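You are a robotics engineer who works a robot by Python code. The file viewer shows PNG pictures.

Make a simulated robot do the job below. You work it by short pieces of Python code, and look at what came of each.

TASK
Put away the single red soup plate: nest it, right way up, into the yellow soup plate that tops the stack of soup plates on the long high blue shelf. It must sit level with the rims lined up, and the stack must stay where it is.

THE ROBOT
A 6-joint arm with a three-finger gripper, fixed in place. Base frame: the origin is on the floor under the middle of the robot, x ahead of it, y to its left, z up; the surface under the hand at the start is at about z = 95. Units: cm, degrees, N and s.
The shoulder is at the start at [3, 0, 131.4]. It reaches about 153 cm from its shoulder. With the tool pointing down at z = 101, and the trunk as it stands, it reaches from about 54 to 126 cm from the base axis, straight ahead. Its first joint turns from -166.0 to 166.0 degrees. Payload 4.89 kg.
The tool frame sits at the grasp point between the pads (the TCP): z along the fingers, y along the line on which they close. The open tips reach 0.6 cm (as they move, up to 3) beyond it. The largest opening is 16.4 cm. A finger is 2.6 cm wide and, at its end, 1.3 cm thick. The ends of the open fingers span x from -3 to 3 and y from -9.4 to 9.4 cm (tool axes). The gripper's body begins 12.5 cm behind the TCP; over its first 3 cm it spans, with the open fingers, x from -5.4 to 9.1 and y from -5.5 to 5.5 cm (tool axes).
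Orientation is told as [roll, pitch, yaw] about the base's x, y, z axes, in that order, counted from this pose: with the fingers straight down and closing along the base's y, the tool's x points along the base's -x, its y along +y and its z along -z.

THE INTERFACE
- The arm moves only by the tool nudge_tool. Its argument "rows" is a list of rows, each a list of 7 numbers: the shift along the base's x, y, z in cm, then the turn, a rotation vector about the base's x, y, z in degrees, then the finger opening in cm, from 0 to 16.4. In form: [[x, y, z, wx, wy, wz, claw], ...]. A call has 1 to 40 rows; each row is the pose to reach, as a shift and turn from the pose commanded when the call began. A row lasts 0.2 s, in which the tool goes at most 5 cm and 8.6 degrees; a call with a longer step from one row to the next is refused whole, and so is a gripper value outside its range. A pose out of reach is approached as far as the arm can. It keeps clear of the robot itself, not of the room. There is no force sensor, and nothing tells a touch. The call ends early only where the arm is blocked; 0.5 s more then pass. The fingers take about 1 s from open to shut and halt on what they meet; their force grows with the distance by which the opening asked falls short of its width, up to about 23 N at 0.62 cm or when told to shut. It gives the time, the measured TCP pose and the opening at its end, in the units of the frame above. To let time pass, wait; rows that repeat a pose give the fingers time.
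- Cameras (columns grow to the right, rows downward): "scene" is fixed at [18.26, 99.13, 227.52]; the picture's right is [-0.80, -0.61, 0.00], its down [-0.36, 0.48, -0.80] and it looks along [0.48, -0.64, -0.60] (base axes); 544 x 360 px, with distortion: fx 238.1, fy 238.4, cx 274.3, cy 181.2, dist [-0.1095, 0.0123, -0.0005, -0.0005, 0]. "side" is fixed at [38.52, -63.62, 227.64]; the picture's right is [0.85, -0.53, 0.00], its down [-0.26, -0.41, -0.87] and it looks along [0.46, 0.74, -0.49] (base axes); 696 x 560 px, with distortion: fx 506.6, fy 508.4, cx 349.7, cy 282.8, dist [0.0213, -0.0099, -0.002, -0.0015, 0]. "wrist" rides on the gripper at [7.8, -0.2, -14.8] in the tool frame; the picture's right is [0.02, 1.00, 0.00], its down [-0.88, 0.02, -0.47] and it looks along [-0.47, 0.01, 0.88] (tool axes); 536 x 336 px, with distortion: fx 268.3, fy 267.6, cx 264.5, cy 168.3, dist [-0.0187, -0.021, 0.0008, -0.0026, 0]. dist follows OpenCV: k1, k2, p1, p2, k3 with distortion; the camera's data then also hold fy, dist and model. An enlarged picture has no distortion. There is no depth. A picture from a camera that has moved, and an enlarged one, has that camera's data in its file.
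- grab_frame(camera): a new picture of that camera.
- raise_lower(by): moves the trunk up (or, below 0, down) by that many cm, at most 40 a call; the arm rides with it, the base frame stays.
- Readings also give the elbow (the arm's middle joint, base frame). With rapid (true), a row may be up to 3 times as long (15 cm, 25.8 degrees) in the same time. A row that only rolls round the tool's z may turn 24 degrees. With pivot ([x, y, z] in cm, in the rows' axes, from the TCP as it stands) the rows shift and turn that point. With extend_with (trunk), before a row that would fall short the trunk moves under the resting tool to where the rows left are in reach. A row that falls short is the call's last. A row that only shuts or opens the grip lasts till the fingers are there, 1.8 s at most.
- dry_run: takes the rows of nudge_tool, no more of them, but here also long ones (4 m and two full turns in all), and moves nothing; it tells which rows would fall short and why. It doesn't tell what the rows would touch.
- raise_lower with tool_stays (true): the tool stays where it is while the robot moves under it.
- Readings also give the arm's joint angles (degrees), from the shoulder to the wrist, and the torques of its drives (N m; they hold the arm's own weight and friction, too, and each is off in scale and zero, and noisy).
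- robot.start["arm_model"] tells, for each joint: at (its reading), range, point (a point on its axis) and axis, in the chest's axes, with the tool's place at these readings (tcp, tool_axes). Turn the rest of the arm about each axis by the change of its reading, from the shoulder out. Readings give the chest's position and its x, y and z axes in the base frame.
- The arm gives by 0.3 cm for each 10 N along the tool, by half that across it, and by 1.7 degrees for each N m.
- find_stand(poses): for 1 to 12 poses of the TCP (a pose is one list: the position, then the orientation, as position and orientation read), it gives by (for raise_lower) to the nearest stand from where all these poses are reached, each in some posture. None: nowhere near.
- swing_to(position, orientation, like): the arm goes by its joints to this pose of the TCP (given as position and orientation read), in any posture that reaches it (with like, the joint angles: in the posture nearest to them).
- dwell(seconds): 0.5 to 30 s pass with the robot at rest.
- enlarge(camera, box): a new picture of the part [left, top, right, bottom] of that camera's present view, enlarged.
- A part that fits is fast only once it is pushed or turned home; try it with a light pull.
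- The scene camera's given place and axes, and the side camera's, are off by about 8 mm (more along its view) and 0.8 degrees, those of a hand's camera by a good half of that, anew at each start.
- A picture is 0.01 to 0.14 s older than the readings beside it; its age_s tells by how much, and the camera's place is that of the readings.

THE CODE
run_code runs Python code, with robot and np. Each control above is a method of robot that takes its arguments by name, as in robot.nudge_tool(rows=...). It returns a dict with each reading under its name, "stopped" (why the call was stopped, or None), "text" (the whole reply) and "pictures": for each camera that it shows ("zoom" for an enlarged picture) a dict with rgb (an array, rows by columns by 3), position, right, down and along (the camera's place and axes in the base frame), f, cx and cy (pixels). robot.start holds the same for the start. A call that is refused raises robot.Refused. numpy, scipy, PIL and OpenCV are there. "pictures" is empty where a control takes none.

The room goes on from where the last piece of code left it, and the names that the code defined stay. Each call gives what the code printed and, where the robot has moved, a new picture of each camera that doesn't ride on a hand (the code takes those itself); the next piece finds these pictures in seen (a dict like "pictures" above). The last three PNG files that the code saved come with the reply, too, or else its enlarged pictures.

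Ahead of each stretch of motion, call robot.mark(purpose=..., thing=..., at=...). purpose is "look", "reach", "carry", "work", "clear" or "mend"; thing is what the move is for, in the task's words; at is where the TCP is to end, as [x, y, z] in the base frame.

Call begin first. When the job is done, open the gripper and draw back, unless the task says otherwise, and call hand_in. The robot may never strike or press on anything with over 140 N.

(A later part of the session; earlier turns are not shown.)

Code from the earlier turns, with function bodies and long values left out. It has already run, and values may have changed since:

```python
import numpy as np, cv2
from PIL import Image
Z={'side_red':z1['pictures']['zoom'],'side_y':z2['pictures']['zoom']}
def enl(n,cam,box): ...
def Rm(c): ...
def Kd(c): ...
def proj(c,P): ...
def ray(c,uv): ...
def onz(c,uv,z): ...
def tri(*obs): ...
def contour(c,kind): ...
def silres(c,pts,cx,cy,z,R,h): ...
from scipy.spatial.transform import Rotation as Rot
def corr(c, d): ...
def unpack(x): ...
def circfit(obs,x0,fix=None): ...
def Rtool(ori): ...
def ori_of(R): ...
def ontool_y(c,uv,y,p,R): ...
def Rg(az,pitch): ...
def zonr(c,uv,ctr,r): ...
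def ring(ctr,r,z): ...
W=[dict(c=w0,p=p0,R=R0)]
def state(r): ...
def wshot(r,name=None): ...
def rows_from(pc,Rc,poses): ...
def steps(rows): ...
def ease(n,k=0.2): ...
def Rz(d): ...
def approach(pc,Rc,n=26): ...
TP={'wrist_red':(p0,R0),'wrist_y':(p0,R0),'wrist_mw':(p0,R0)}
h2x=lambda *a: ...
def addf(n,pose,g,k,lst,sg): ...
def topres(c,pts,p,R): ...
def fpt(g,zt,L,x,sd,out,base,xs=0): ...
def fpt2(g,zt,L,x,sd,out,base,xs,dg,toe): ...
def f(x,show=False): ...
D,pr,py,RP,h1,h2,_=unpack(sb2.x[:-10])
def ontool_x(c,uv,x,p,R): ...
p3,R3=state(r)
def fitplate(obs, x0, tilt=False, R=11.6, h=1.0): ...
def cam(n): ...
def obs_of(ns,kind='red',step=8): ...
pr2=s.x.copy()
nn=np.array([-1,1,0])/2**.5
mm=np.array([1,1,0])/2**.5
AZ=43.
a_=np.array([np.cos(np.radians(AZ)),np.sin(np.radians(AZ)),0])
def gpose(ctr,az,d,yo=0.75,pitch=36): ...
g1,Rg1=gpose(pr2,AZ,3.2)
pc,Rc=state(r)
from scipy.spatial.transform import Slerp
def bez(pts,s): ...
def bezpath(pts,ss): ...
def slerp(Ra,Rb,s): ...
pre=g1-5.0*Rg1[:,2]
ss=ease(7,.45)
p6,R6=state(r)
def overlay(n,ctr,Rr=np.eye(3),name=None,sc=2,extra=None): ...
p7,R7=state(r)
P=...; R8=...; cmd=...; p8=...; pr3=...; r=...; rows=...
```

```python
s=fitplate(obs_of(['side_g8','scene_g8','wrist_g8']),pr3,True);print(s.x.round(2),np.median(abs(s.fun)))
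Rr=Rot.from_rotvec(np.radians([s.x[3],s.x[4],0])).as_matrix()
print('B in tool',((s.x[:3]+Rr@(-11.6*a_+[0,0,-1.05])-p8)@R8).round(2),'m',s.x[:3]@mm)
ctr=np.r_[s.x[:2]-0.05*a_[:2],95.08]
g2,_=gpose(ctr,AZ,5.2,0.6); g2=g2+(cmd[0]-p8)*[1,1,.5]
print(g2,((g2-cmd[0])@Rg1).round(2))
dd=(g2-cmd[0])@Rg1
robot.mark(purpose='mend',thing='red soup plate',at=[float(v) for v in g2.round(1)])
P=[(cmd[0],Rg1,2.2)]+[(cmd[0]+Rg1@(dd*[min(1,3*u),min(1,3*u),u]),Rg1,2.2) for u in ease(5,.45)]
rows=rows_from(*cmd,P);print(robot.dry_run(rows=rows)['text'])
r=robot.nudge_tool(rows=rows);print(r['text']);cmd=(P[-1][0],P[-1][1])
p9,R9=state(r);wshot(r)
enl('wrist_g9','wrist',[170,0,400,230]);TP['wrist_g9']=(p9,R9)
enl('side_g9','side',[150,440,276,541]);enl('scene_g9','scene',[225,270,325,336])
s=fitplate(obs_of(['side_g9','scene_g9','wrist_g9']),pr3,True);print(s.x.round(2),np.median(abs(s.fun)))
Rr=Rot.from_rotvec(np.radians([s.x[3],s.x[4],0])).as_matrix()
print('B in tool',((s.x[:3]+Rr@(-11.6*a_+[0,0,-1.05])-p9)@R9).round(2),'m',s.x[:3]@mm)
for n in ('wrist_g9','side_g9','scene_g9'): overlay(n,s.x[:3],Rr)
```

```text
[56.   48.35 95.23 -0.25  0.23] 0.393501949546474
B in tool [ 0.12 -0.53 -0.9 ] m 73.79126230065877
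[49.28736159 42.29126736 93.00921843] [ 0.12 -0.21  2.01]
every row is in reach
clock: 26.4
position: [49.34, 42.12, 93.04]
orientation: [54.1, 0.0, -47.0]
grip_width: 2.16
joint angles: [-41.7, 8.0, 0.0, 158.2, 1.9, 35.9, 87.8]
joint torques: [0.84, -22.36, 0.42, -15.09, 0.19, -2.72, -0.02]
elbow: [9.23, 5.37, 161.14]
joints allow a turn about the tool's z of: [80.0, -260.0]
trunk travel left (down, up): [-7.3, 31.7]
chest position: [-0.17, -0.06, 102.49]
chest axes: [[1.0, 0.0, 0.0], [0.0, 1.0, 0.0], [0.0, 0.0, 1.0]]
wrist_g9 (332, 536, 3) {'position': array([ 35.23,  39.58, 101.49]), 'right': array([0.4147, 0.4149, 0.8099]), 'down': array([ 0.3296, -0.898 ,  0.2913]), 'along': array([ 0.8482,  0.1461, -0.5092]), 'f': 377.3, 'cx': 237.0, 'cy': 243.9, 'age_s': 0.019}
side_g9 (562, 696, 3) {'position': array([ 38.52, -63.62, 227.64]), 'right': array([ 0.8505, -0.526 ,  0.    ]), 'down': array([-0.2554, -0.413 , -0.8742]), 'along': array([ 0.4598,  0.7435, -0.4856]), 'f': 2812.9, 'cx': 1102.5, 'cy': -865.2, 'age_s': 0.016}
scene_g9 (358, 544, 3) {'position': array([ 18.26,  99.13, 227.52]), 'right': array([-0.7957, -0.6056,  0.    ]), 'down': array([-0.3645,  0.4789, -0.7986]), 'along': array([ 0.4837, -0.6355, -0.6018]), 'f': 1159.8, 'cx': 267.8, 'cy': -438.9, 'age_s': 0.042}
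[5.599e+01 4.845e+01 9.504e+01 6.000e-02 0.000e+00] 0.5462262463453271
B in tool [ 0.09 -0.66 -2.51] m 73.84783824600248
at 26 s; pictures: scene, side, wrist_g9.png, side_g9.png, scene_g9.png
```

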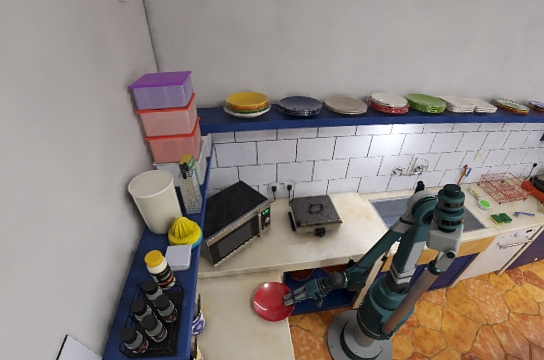

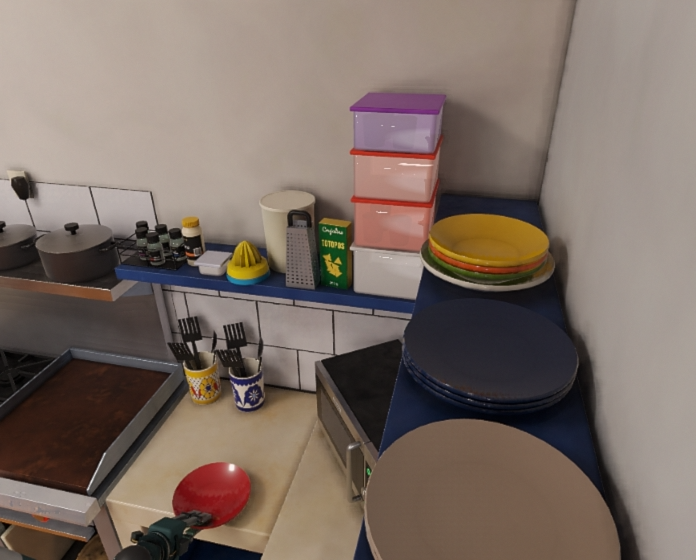

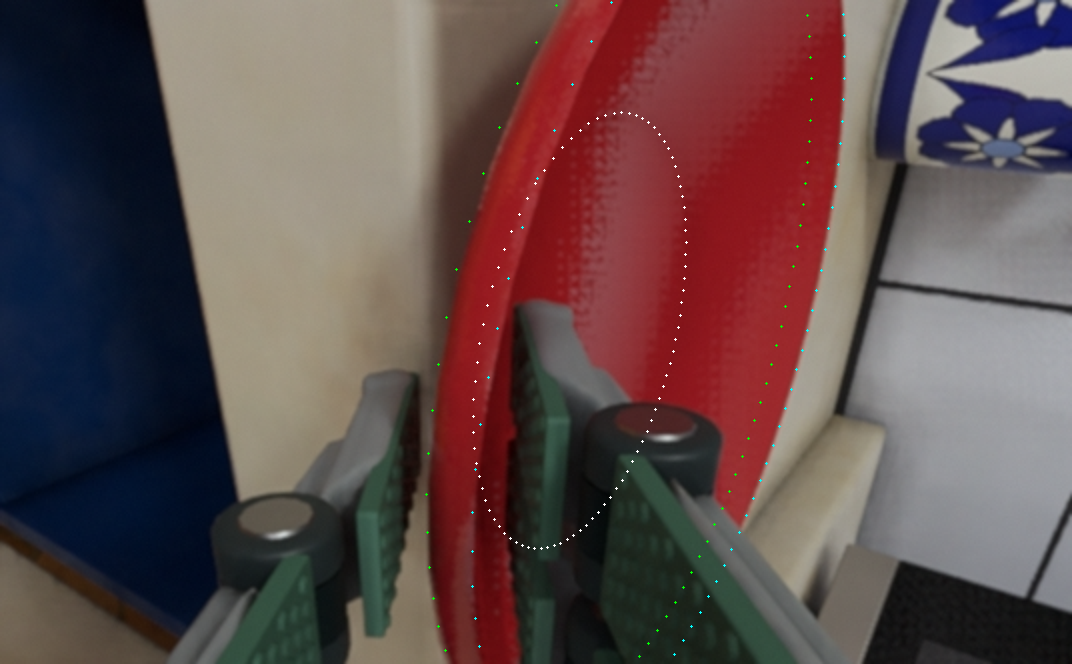

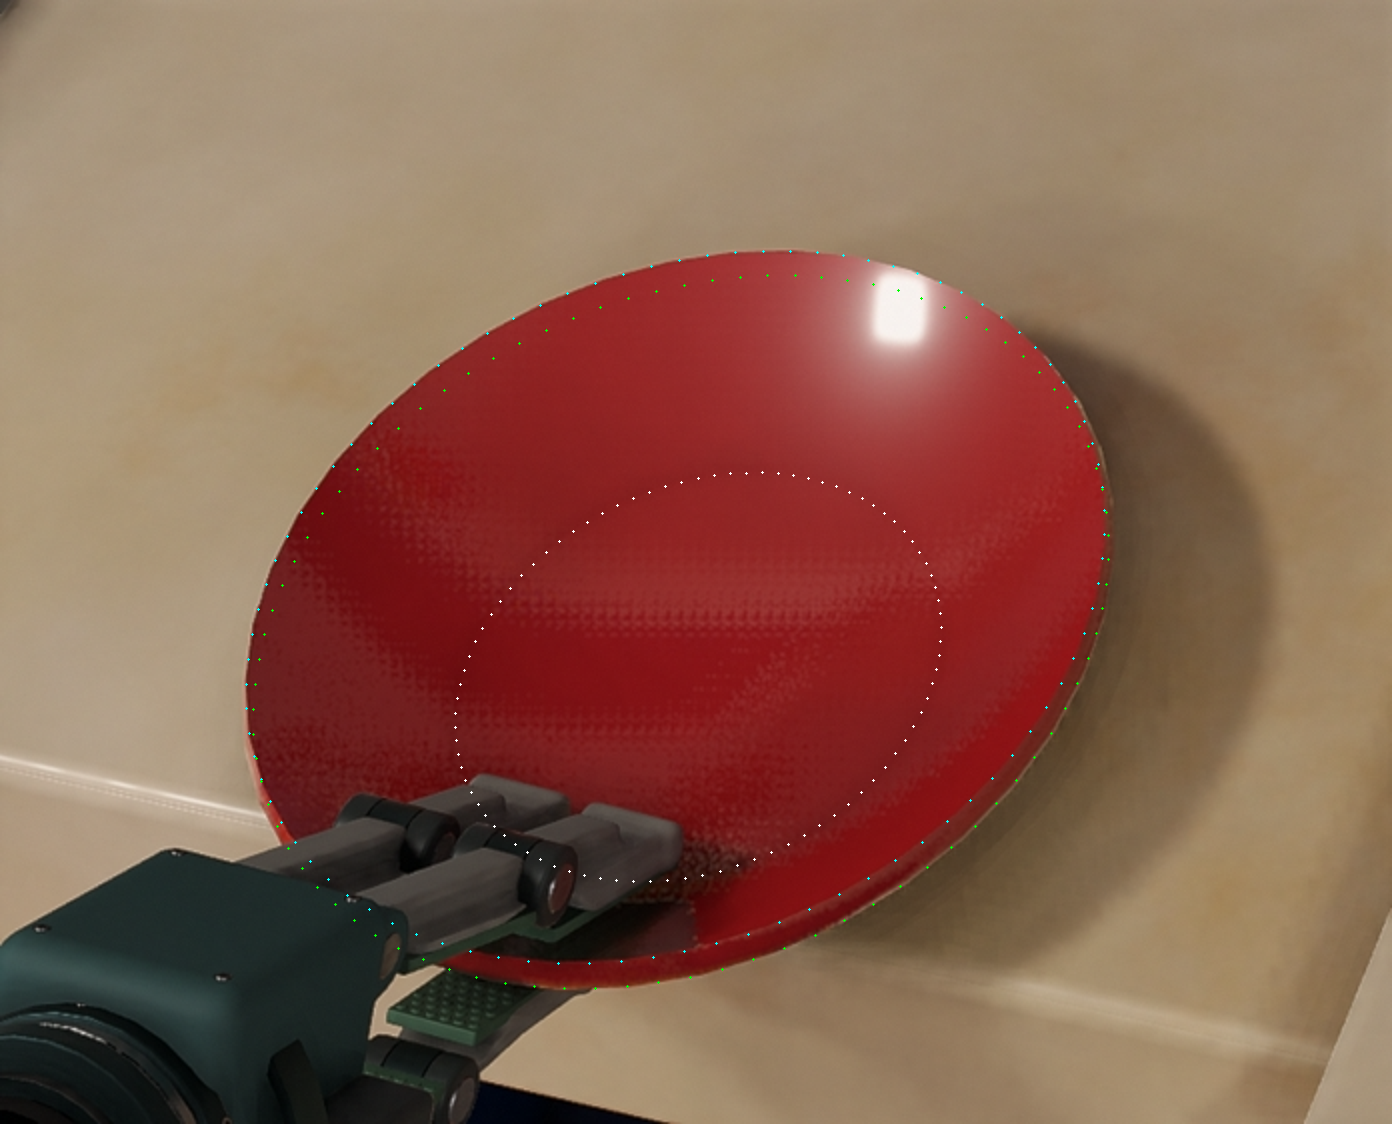

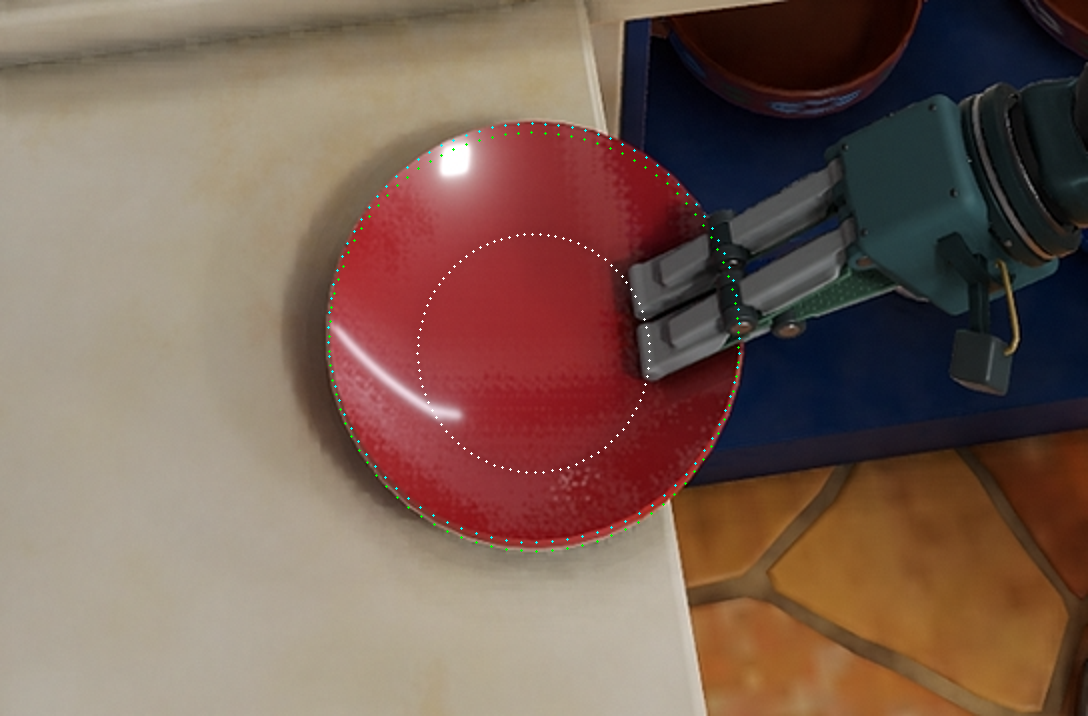

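```python
g3=cmd[0]+Rg1@np.array([0,-0.05,0.35])
P=[(g3,Rg1,2.2),(g3,Rg1,0),(g3,Rg1,0)]
r=robot.nudge_tool(rows=rows_from(*cmd,P));print(r['text']);cmd=(g3,Rg1)
p10,R10=state(r);wshot(r)
enl('wrist_g10','wrist',[170,0,400,230]);TP['wrist_g10']=(p10,R10)
robot.mark(purpose='carry',thing='red soup plate',at=[101.0,2.0,187.0])
P=[(g3+np.array([0,0,2.0*u]),Rg1,0) for u in ease(5,.45)]
r=robot.nudge_tool(rows=rows_from(*cmd,P));print(r['text']);cmd=(P[-1][0],Rg1)
p11,R11=state(r);wshot(r)
enl('wrist_g11','wrist',[170,0,400,230]);TP['wrist_g11']=(p11,R11)
enl('side_g11','side',[150,440,276,541]);enl('scene_g11','scene',[225,270,325,336])
def inhand(ns,x0,p,R,show=True):
    s=fitplate(obs_of(ns),x0,True);Rr=Rot.from_rotvec(np.radians([s.x[3],s.x[4],0])).as_matrix()
    a=R[:,2]*[1,1,0];a/=np.linalg.norm(a);nrm=Rr[:,2]
    print('centre',s.x[:3].round(2),'far side down by',np.degrees(np.arcsin(nrm@a)).round(2),'left down by',np.degrees(np.arcsin(nrm@R[:,0])).round(2),'res',np.median(abs(s.fun)).round(2))
    print(' centre in tool',((s.x[:3]-p)@R).round(2),'normal in tool',(nrm@R).round(3),'B in tool',((s.x[:3]+Rr@(-11.6*a+[0,0,-1.05])-p)@R).round(2))
    if show:
        for n in ns: overlay(n,s.x[:3],Rr)
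    return s.x[:3],Rr
cH,RH=inhand(['side_g11','scene_g11','wrist_g11'],s.x[:3]+[0,0,1.5],p11,R11)
```

```text
clock: 27.4
position: [49.5, 42.46, 92.89]
orientation: [54.2, 0.6, -47.2]
grip_width: 1.19
joint angles: [-41.7, 8.7, 0.0, 158.7, 2.0, 35.8, 88.4]
joint torques: [0.97, -22.71, 0.59, -13.34, -0.12, -1.96, -0.4]
elbow: [9.88, 6.08, 161.24]
joints allow a turn about the tool's z of: [80.0, -260.0]
trunk travel left (down, up): [-7.3, 31.7]
chest position: [-0.17, -0.06, 102.49]
chest axes: [[1.0, 0.0, 0.0], [0.0, 1.0, 0.0], [0.0, 0.0, 1.0]]
wrist_g10 (332, 536, 3) {'position': array([ 35.49,  39.85, 101.38]), 'right': array([0.42  , 0.405 , 0.8122]), 'down': array([ 0.3244, -0.9028,  0.2823]), 'along': array([ 0.8476,  0.1449, -0.5106]), 'f': 377.3, 'cx': 237.0, 'cy': 243.9, 'age_s': 0.032}
clock: 29.0
position: [49.46, 42.22, 94.82]
orientation: [53.9, -0.1, -47.0]
grip_width: 1.19
joint angles: [-41.9, 4.9, 0.0, 154.3, 1.5, 36.1, 88.0]
joint torques: [1.02, -20.94, 0.49, -20.3, 0.33, -4.38, -0.06]
elbow: [6.62, 3.48, 161.53]
joints allow a turn about the tool's z of: [80.0, -260.0]
trunk travel left (down, up): [-7.3, 31.7]
chest position: [-0.16, -0.05, 102.48]
chest axes: [[1.0, 0.0, -0.0001], [0.0, 1.0, -0.0001], [0.0001, 0.0001, 1.0]]
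wrist_g11 (332, 536, 3) {'position': array([ 35.42,  39.68, 103.29]), 'right': array([0.4164, 0.4177, 0.8076]), 'down': array([ 0.3288, -0.8973,  0.2945]), 'along': array([ 0.8476,  0.1429, -0.511 ]), 'f': 377.3, 'cx': 237.0, 'cy': 243.9, 'age_s': 0.044}
side_g11 (562, 696, 3) {'position': array([ 38.52, -63.62, 227.64]), 'right': array([ 0.8505, -0.526 ,  0.    ]), 'down': array([-0.2554, -0.413 , -0.8742]), 'along': array([ 0.4598,  0.7435, -0.4856]), 'f': 2812.9, 'cx': 1102.5, 'cy': -865.2, 'age_s': 0.04}
scene_g11 (358, 544, 3) {'position': array([ 18.26,  99.13, 227.52]), 'right': array([-0.7957, -0.6056,  0.    ]), 'down': array([-0.3645,  0.4789, -0.7986]), 'along': array([ 0.4837, -0.6355, -0.6018]), 'f': 1159.8, 'cx': 267.8, 'cy': -438.9, 'age_s': 0.033}
centre [55.83 48.5  96.93] far side down by 0.73 left down by 0.99 res 0.63
 centre in tool [0.25 6.97 5.98] normal in tool [ 0.017  0.815 -0.579] B in tool [ 0.25 -0.6  -2.87]
at 29 s; pictures: scene, side, side_g11.png, scene_g11.png, wrist_g11.png
```

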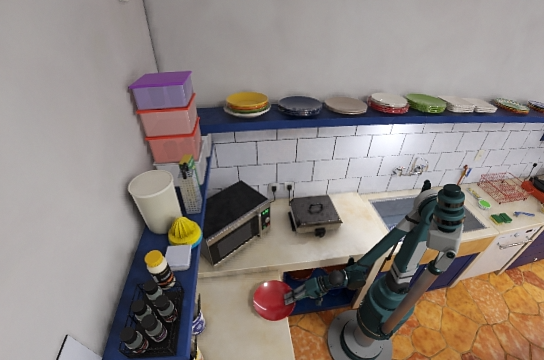

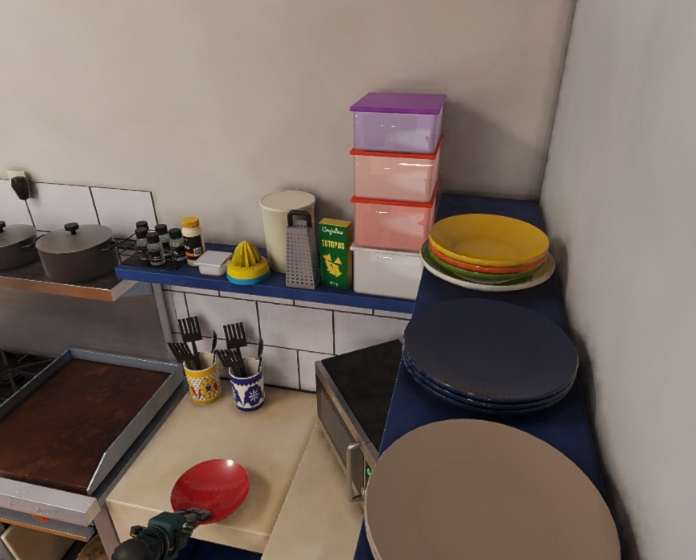

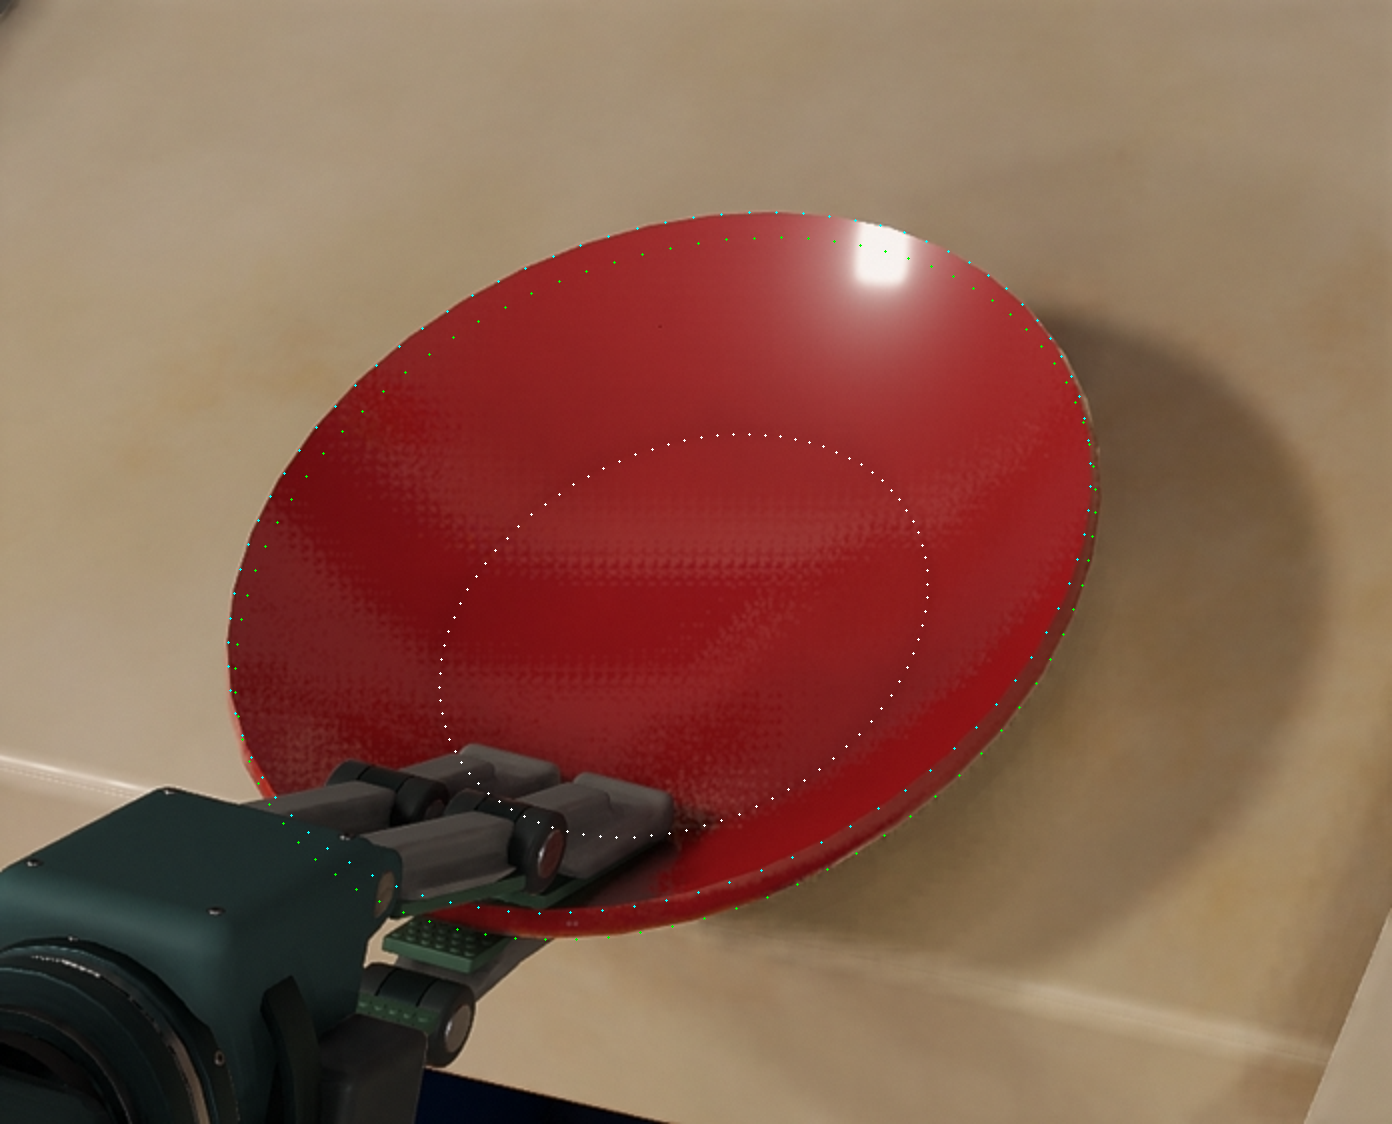

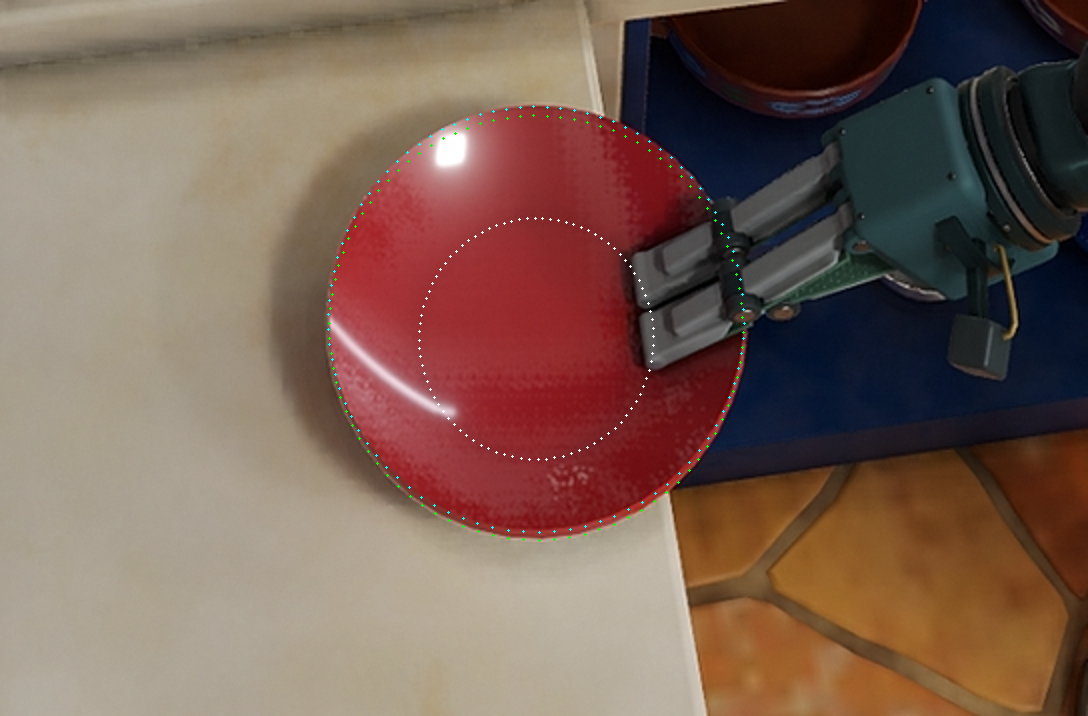

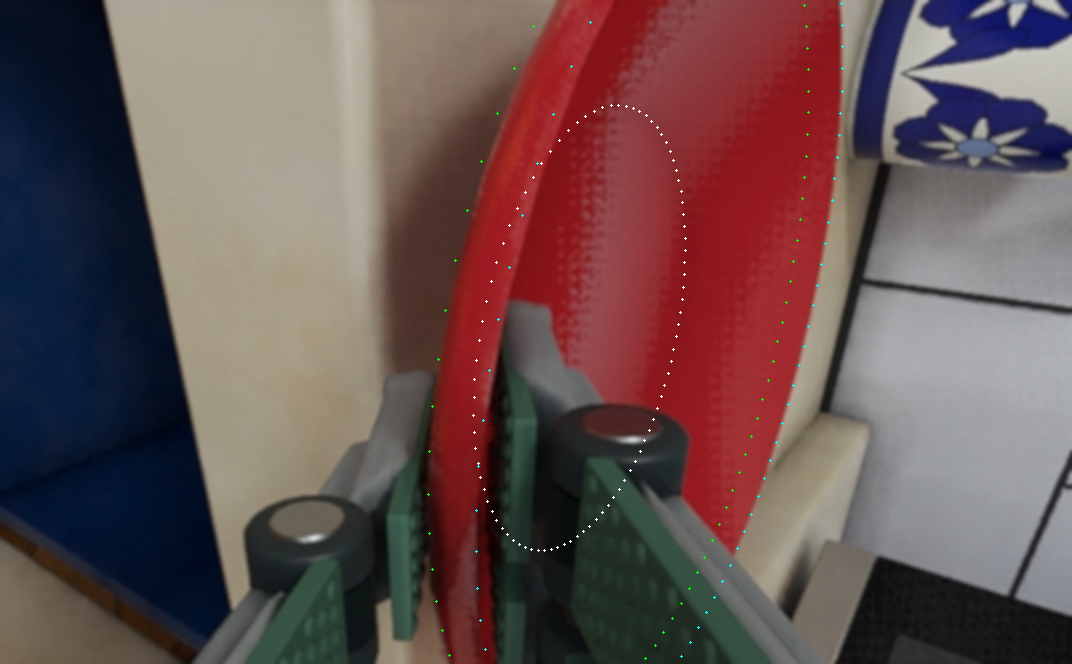

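```python
P=[(p,Rg1,0) for p in bezpath([cmd[0],cmd[0]+6*a_+[0,0,1],cmd[0]+8*a_+[0,0,5]],ease(10,.45))]
rows=rows_from(*cmd,P);print(steps(rows),robot.dry_run(rows=rows)['text'])
r=robot.nudge_tool(rows=rows);print(r['text']);cmd=(P[-1][0],Rg1)
p12,R12=state(r);wshot(r)
enl('wrist_g12','wrist',[170,0,400,230]);TP['wrist_g12']=(p12,R12)
def edges(n,rowsv=(20,80,140,200,260)):
    im=Z[n]['rgb'].astype(float);q=(im[...,0]-im[...,1])/(im[...,0]+im[...,1]+1);o=[]
    for v in rowsv:
        l=q[v-2:v+3].mean(0);i=np.where(l>0.3)[0];a,b=i[0],i[-1]
        o.append((round(a-(l[a]-.3)/(l[a]-l[a-1]),1),round(b+(l[b]-.3)/(l[b]-l[b+1]),1)))
    return np.array(o).T
for n in ('wrist_g10','wrist_g11','wrist_g12'): print(n,edges(n).tolist())
```

```text
(np.float64(1.45071496937099), np.float64(0.0)) every row is in reach
clock: 31.4
position: [55.41, 47.82, 99.74]
orientation: [54.1, 0.3, -47.0]
grip_width: 1.19
joint angles: [-42.0, 4.8, 0.0, 144.2, 1.6, 36.0, 88.2]
joint torques: [1.23, -25.54, 0.47, -21.62, 0.21, -4.99, 0.05]
elbow: [6.73, 3.35, 161.61]
joints allow a turn about the tool's z of: [80.0, -260.0]
trunk travel left (down, up): [-7.3, 31.7]
chest position: [-0.16, -0.05, 102.48]
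chest axes: [[1.0, 0.0, -0.0002], [0.0, 1.0, -0.0001], [0.0002, 0.0001, 1.0]]
wrist_g12 (332, 536, 3) {'position': array([ 41.35,  45.15, 108.36]), 'right': array([0.4162, 0.414 , 0.8096]), 'down': array([ 0.3301, -0.8984,  0.2897]), 'along': array([ 0.8472,  0.1467, -0.5105]), 'f': 377.3, 'cx': 237.0, 'cy': 243.9, 'age_s': 0.036}
wrist_g10 [[269.5, 243.6, 225.2, 215.6, 211.9], [422.3, 419.2, 409.8, 394.7, 374.1]]
wrist_g11 [[268.8, 243.0, 225.8, 216.3, 213.3], [419.9, 417.5, 408.0, 393.3, 373.2]]
wrist_g12 [[270.7, 245.7, 228.6, 218.0, 214.0], [421.7, 417.7, 407.6, 392.9, 372.9]]
at 31 s; pictures: scene, side, wrist_g12.png
```

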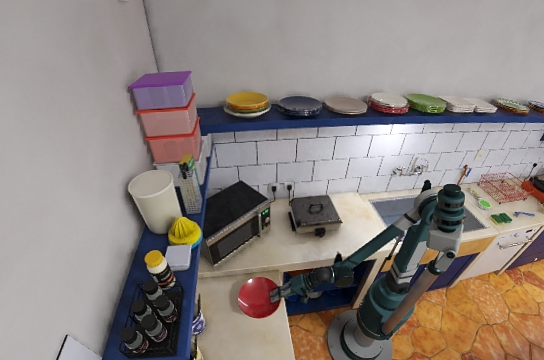

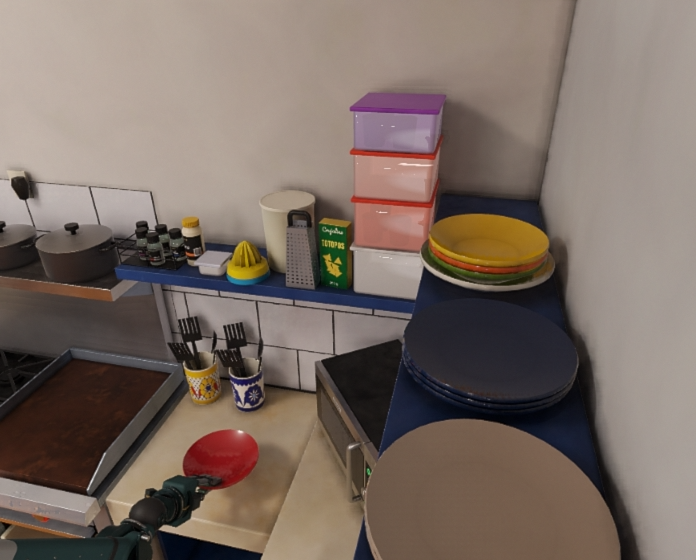

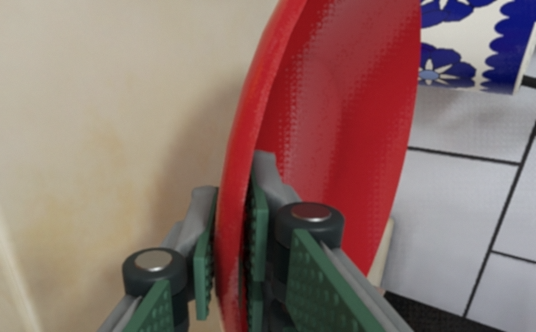

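```python
def inner(n,rowsv=(20,60,100,130)):
    im=cv2.GaussianBlur(Z[n]['rgb'][...,0].astype(float),(0,0),1.2);o=[]
    for v in rowsv:
        l=im[v-1:v+2].mean(0);g=-np.gradient(l);e=int(edges(n,(v,))[0,0]);i=e+12+np.argmax(g[e+12:e+45])
        o.append(round(i+.5*(g[i-1]-g[i+1])/(g[i-1]-2*g[i]+g[i+1]),1))
    return o
for n in ('wrist_g10','wrist_g11','wrist_g12'): print(n,inner(n))
enl('side_g12','side',[160,410,286,511]);enl('scene_g12','scene',[210,265,310,331])
cH,RH=inhand(['side_g12','scene_g12','wrist_g12'],cH+(p12-p11),p12,R12,show=False)
A=np.concatenate([Z[n]['rgb'][:,170:450] for n in ('wrist_g11','wrist_g12')],1);Image.fromarray(A).resize((1120,664),Image.BICUBIC).save('a.png')
for az in (0,-10,-20):
    ps=[list(gpose(py+[0,0,dz],az,5.3,.6)[0])+list(ori_of(Rg(az,p_))) for dz,p_ in ((3,42),(12,38))]
    print(az,robot.find_stand(poses=ps)['text'])
```

```text
wrist_g10 [np.float64(297.6), np.float64(280.5), np.float64(266.5), np.float64(258.0)]
wrist_g11 [np.float64(296.3), np.float64(280.3), np.float64(266.6), np.float64(258.6)]
wrist_g12 [np.float64(296.9), np.float64(280.5), np.float64(267.1), np.float64(258.8)]
side_g12 (562, 696, 3) {'position': array([ 38.52, -63.62, 227.64]), 'right': array([ 0.8505, -0.526 ,  0.    ]), 'down': array([-0.2554, -0.413 , -0.8742]), 'along': array([ 0.4598,  0.7435, -0.4856]), 'f': 2811.1, 'cx': 1047.7, 'cy': -699.7, 'age_s': 0.032}
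scene_g12 (358, 544, 3) {'position': array([ 18.26,  99.13, 227.52]), 'right': array([-0.7957, -0.6056,  0.    ]), 'down': array([-0.3645,  0.4789, -0.7986]), 'along': array([ 0.4837, -0.6355, -0.6018]), 'f': 1163.1, 'cx': 345.9, 'cy': -414.7, 'age_s': 0.025}
centre [ 61.76  53.96 102.05] far side down by 0.83 left down by 0.88 res 0.39
 centre in tool [0.17 7.05 5.8 ] normal in tool [ 0.015  0.818 -0.575] B in tool [ 0.11 -0.47 -3.09]
0 by: 30.0
-10 by: 30.0
-20 by: 30.0
at 31 s; pictures: scene, side, side_g12.png, scene_g12.png, a.png
```

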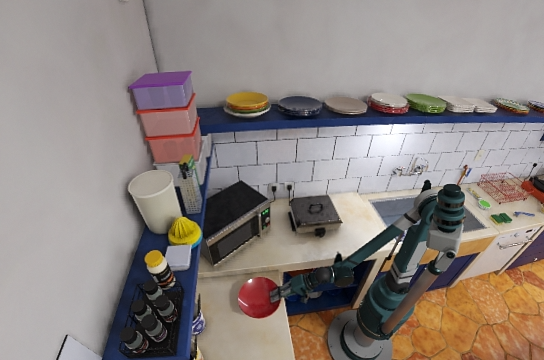

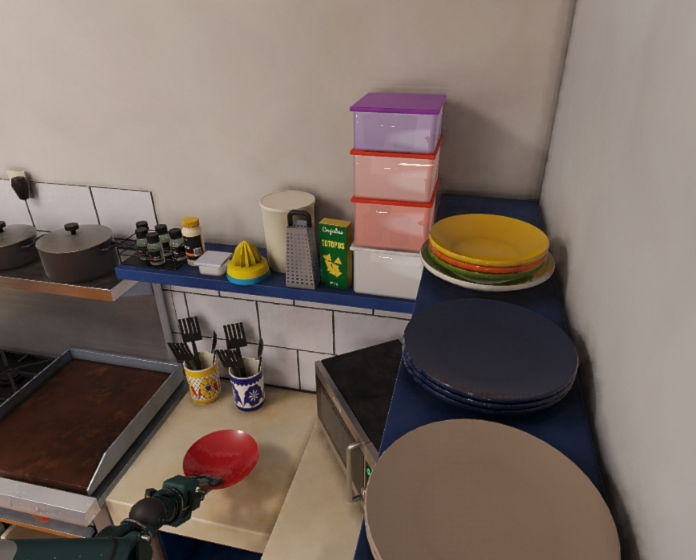

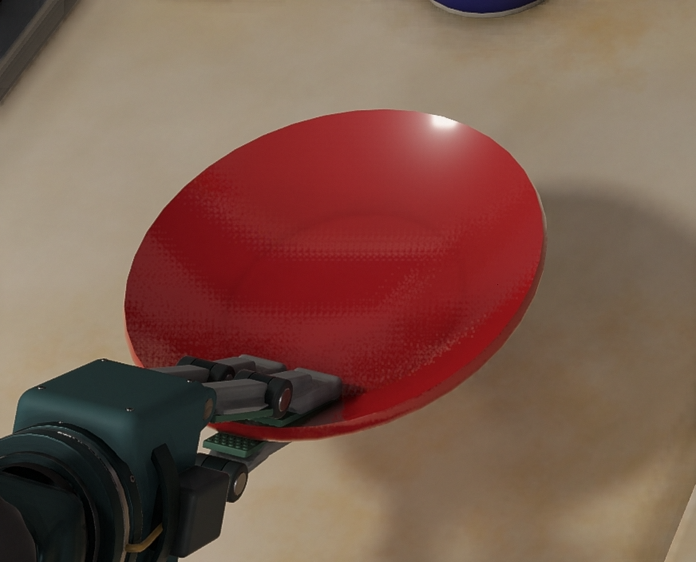

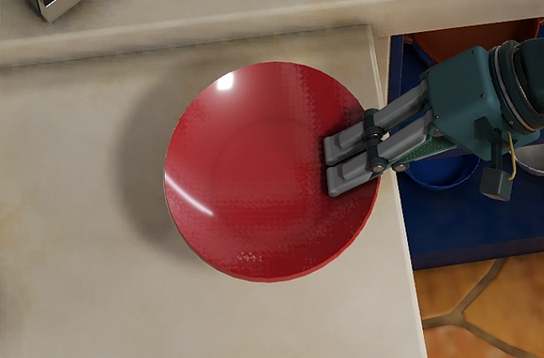

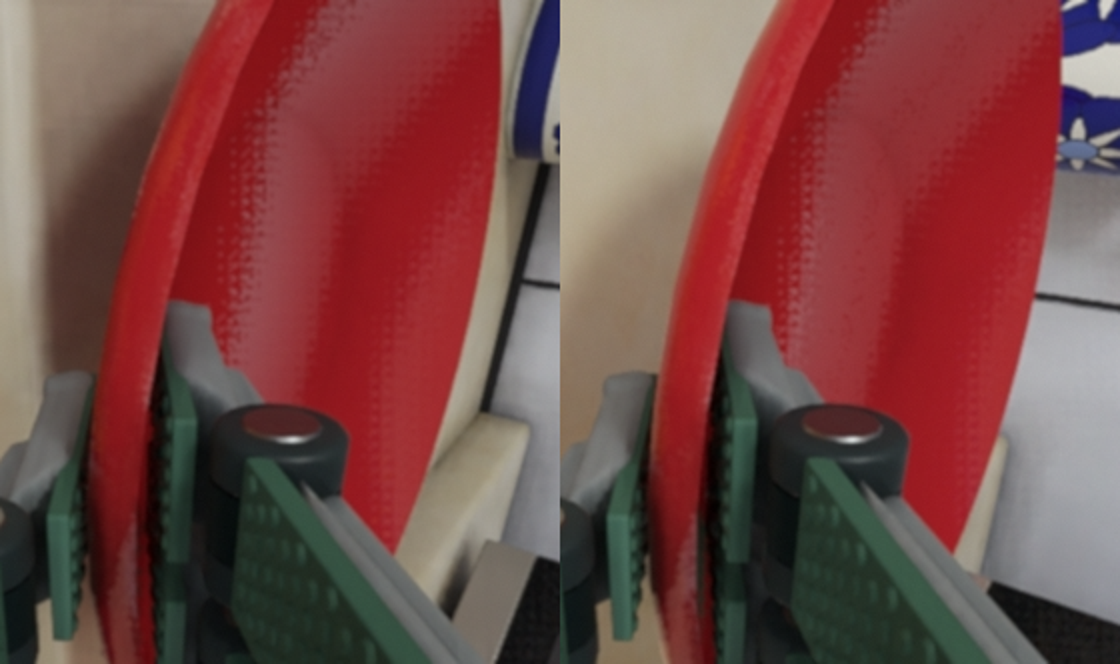

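```python
robot.mark(purpose='carry',thing='red soup plate',at=[102.0,2.0,187.0])
r=robot.raise_lower(by=29);print(r['text'])
p13,R13=state(r);wshot(r)
enl('wrist_g13','wrist',[170,0,400,230]);TP['wrist_g13']=(p13,R13)
print(inner('wrist_g13'),edges('wrist_g13').tolist())
cT=np.array([0.2,7.0,5.9]); nT=np.array([.016,.817,-.577]);nT/=np.linalg.norm(nT)
AZ2=0.
Rh=Rg(AZ2,37); ph=py+[0,0,8.5]-Rh@cT
def clear(P):
    out=[]
    for p,R,g in P:
        c=p+R@cT; zb=c[2]-5.6; zt=c[2]+1
        d_high=np.hypot(max(0,c@nn-11.6+64.0),max(0,zb-176,171-zt))
        d_side=np.hypot(max(0,103-(c@mm+11.6)),max(0,zb-204,147-zt))
        d_stack=np.hypot(max(0,np.linalg.norm((c-py)[:2])-11.6-13.3),max(0,zb-185.2,175-zt))
        d_blue=np.hypot(max(0,np.linalg.norm(c[:2]-[89.5,-19.5])-11.6-14),max(0,zb-183,175-zt))
        d_mw=np.hypot(max(0,88-c[0]-11.6),max(0,zb-124))
        out.append([d_high,d_side,d_stack,d_blue,d_mw])
    return np.array(out)
ss=ease(36,.3)
pts=bezpath([p13,[62,44,165],[66,14,203],[86,4,197],ph],ss)
def azof(p): return np.degrees(np.arctan2(p[1],p[0]))
a0,a1=azof(p13),azof(ph)
P=[(p,slerp(R13,Rh,(azof(p)-a0)/(a1-a0)),0) for p in pts]
rows=rows_from(p13,R13,P);print(steps(rows),robot.dry_run(rows=rows)['text'])
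print(clear(P).min(0).round(1)); print(np.c_[np.array(pts),clear(P)][::3].round(1))
acc=np.diff(np.r_[[p13,p13],pts,[ph]],2,axis=0)/.04;print(np.linalg.norm(acc,axis=1).max())
```

```text
clock: 35.4
position: [55.41, 47.8, 128.7]
orientation: [54.1, 0.3, -47.0]
grip_width: 1.19
joint angles: [-42.0, 4.9, 0.0, 144.4, 1.6, 36.0, 88.2]
joint torques: [1.27, -24.26, 0.29, -22.09, 0.23, -4.83, 0.04]
elbow: [6.63, 3.53, 190.35]
trunk travel left (down, up): [-36.3, 2.7]
chest position: [0.0, 0.13, 131.51]
chest axes: [[1.0, 0.0, 0.0], [0.0, 1.0, 0.0], [0.0, 0.0, 1.0]]
wrist_g13 (332, 536, 3) {'position': array([ 41.3 ,  45.18, 137.27]), 'right': array([0.4175, 0.414 , 0.8089]), 'down': array([ 0.3306, -0.8984,  0.2892]), 'along': array([ 0.8464,  0.1466, -0.5119]), 'f': 377.3, 'cx': 237.0, 'cy': 243.9, 'age_s': 0.029}
[np.float64(297.3), np.float64(281.1), np.float64(267.5), np.float64(259.3)] [[270.4, 244.8, 229.0, 217.0, 212.7], [419.3, 416.2, 407.1, 392.5, 372.1]]
(np.float64(3.7841934229536043), np.float64(2.301602785977089)) every row is in reach
[11.9  9.9  2.7  6.8 14.6]
[[ 55.5  47.8 129.   60.8  17.6  63.3  68.1  14.7]
 [ 56.2  47.2 132.9  57.6  14.4  60.   65.   14.8]
 [ 57.5  45.6 140.7  51.2  10.1  53.3  58.7  18. ]
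 [ 59.3  42.4 150.7  43.   10.6  44.5  50.4  25.3]
 [ 61.5  38.  160.9  34.8  12.3  35.6  41.7  34.3]
 [ 64.1  32.7 170.6  27.7  14.4  27.7  33.6  43.4]
 [ 67.5  26.5 179.5  20.2  16.7  20.3  25.9  52. ]
 [ 72.1  19.7 187.3  13.6  18.6  11.7  17.1  59.8]
 [ 78.8  12.5 192.9  13.4  19.5   4.5  10.2  65.4]
 [ 87.7   6.4 194.8  15.2  18.1   6.    8.5  67.2]
 [ 96.1   3.1 193.4  13.9  14.7   4.7   7.2  65.9]
 [101.2   2.1 191.8  12.3  11.9   3.1   6.9  64.3]]
14.414311498724606
at 35 s; pictures: scene, side, wrist_g13.png
```

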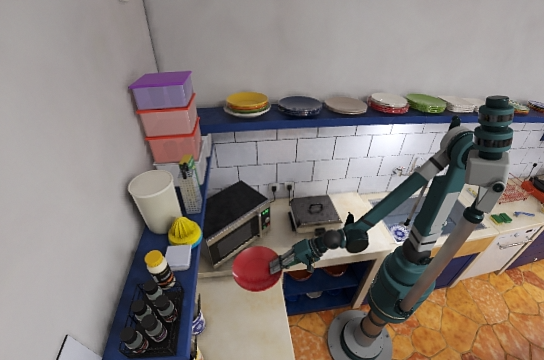

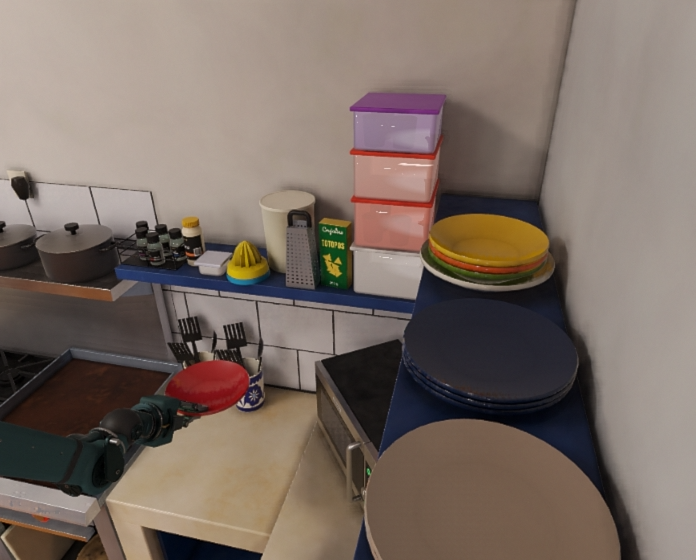

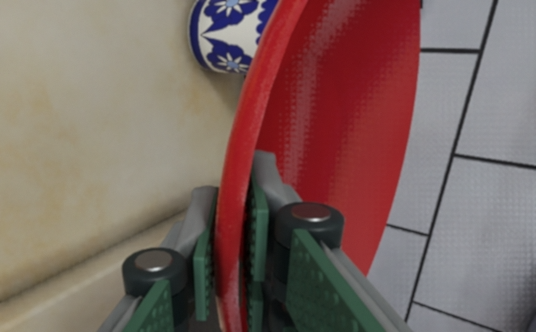

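```python
pts=bezpath([p13,[61,43,166],[65,14,205],[86,4,199],ph],ss)
P=[(p,slerp(R13,Rh,(azof(p)-a0)/(a1-a0)),0) for p in pts]
rows=rows_from(p13,R13,P);dr=robot.dry_run(rows=rows)['text'];print(steps(rows),dr,clear(P).min(0).round(1))
assert 'every row' in dr
r=robot.nudge_tool(rows=rows);print(r['text']);cmd=(P[-1][0],P[-1][1]);print(cmd[0])
p14,R14=state(r);wshot(r,'w14')
enl('wrist_g14','wrist',[170,0,400,230]);TP['wrist_g14']=(p14,R14)
print(inner('wrist_g14'))
enl('side_g14','side',[395,150,575,300]);enl('scene_g14','scene',[202,62,302,128])
Image.fromarray(Z['scene_g14']['rgb']).resize((1088,716),Image.BICUBIC).save('scene_g14.png')
Image.fromarray(W[-1]['c']['rgb']).resize((1072,672),Image.BICUBIC).save('w14.png')
```

```text
(np.float64(3.8513173485275636), np.float64(2.330013032553181)) every row is in reach [11.9 10.3  2.7  7.  14.6]
clock: 43.1
position: [102.38, 2.03, 191.54]
orientation: [52.7, 0.3, -89.8]
grip_width: 1.19
joint angles: [-1.3, 14.6, 0.0, 67.8, -1.2, 37.4, 91.9]
joint torques: [1.71, -43.19, 0.42, -31.83, 0.01, -4.75, 0.08]
elbow: [17.91, 0.42, 188.89]
joints allow a turn about the tool's z of: [80.0, -260.0]
trunk travel left (down, up): [-36.3, 2.7]
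chest position: [0.04, 0.13, 131.52]
chest axes: [[1.0, 0.0, -0.0003], [0.0, 1.0, 0.0], [0.0003, 0.0, 1.0]]
[102.23020974   1.92610271 191.48400021]
wrist_g14 (332, 536, 3) {'position': array([ 90.33,   9.58, 200.4 ]), 'right': array([0.6071, 0.0197, 0.7944]), 'down': array([-0.3612, -0.8836,  0.2979]), 'along': array([ 0.7078, -0.4678, -0.5294]), 'f': 377.3, 'cx': 237.0, 'cy': 243.9, 'age_s': 0.03}
[np.float64(114.5), np.float64(95.7), np.float64(83.9), np.float64(78.3)]
side_g14 (562, 696, 3) {'position': array([ 38.52, -63.62, 227.64]), 'right': array([ 0.8505, -0.526 ,  0.    ]), 'down': array([-0.2554, -0.413 , -0.8742]), 'along': array([ 0.4598,  0.7435, -0.4856]), 'f': 1908.3, 'cx': -160.9, 'cy': 496.8, 'age_s': 0.027}
scene_g14 (358, 544, 3) {'position': array([ 18.26,  99.13, 227.52]), 'right': array([-0.7957, -0.6056,  0.    ]), 'down': array([-0.3645,  0.4789, -0.7986]), 'along': array([ 0.4837, -0.6355, -0.6018]), 'f': 1214.7, 'cx': 390.8, 'cy': 630.9, 'age_s': 0.02}
at 43 s; pictures: scene, side, side_g14.png, scene_g14.png, w14.png
```

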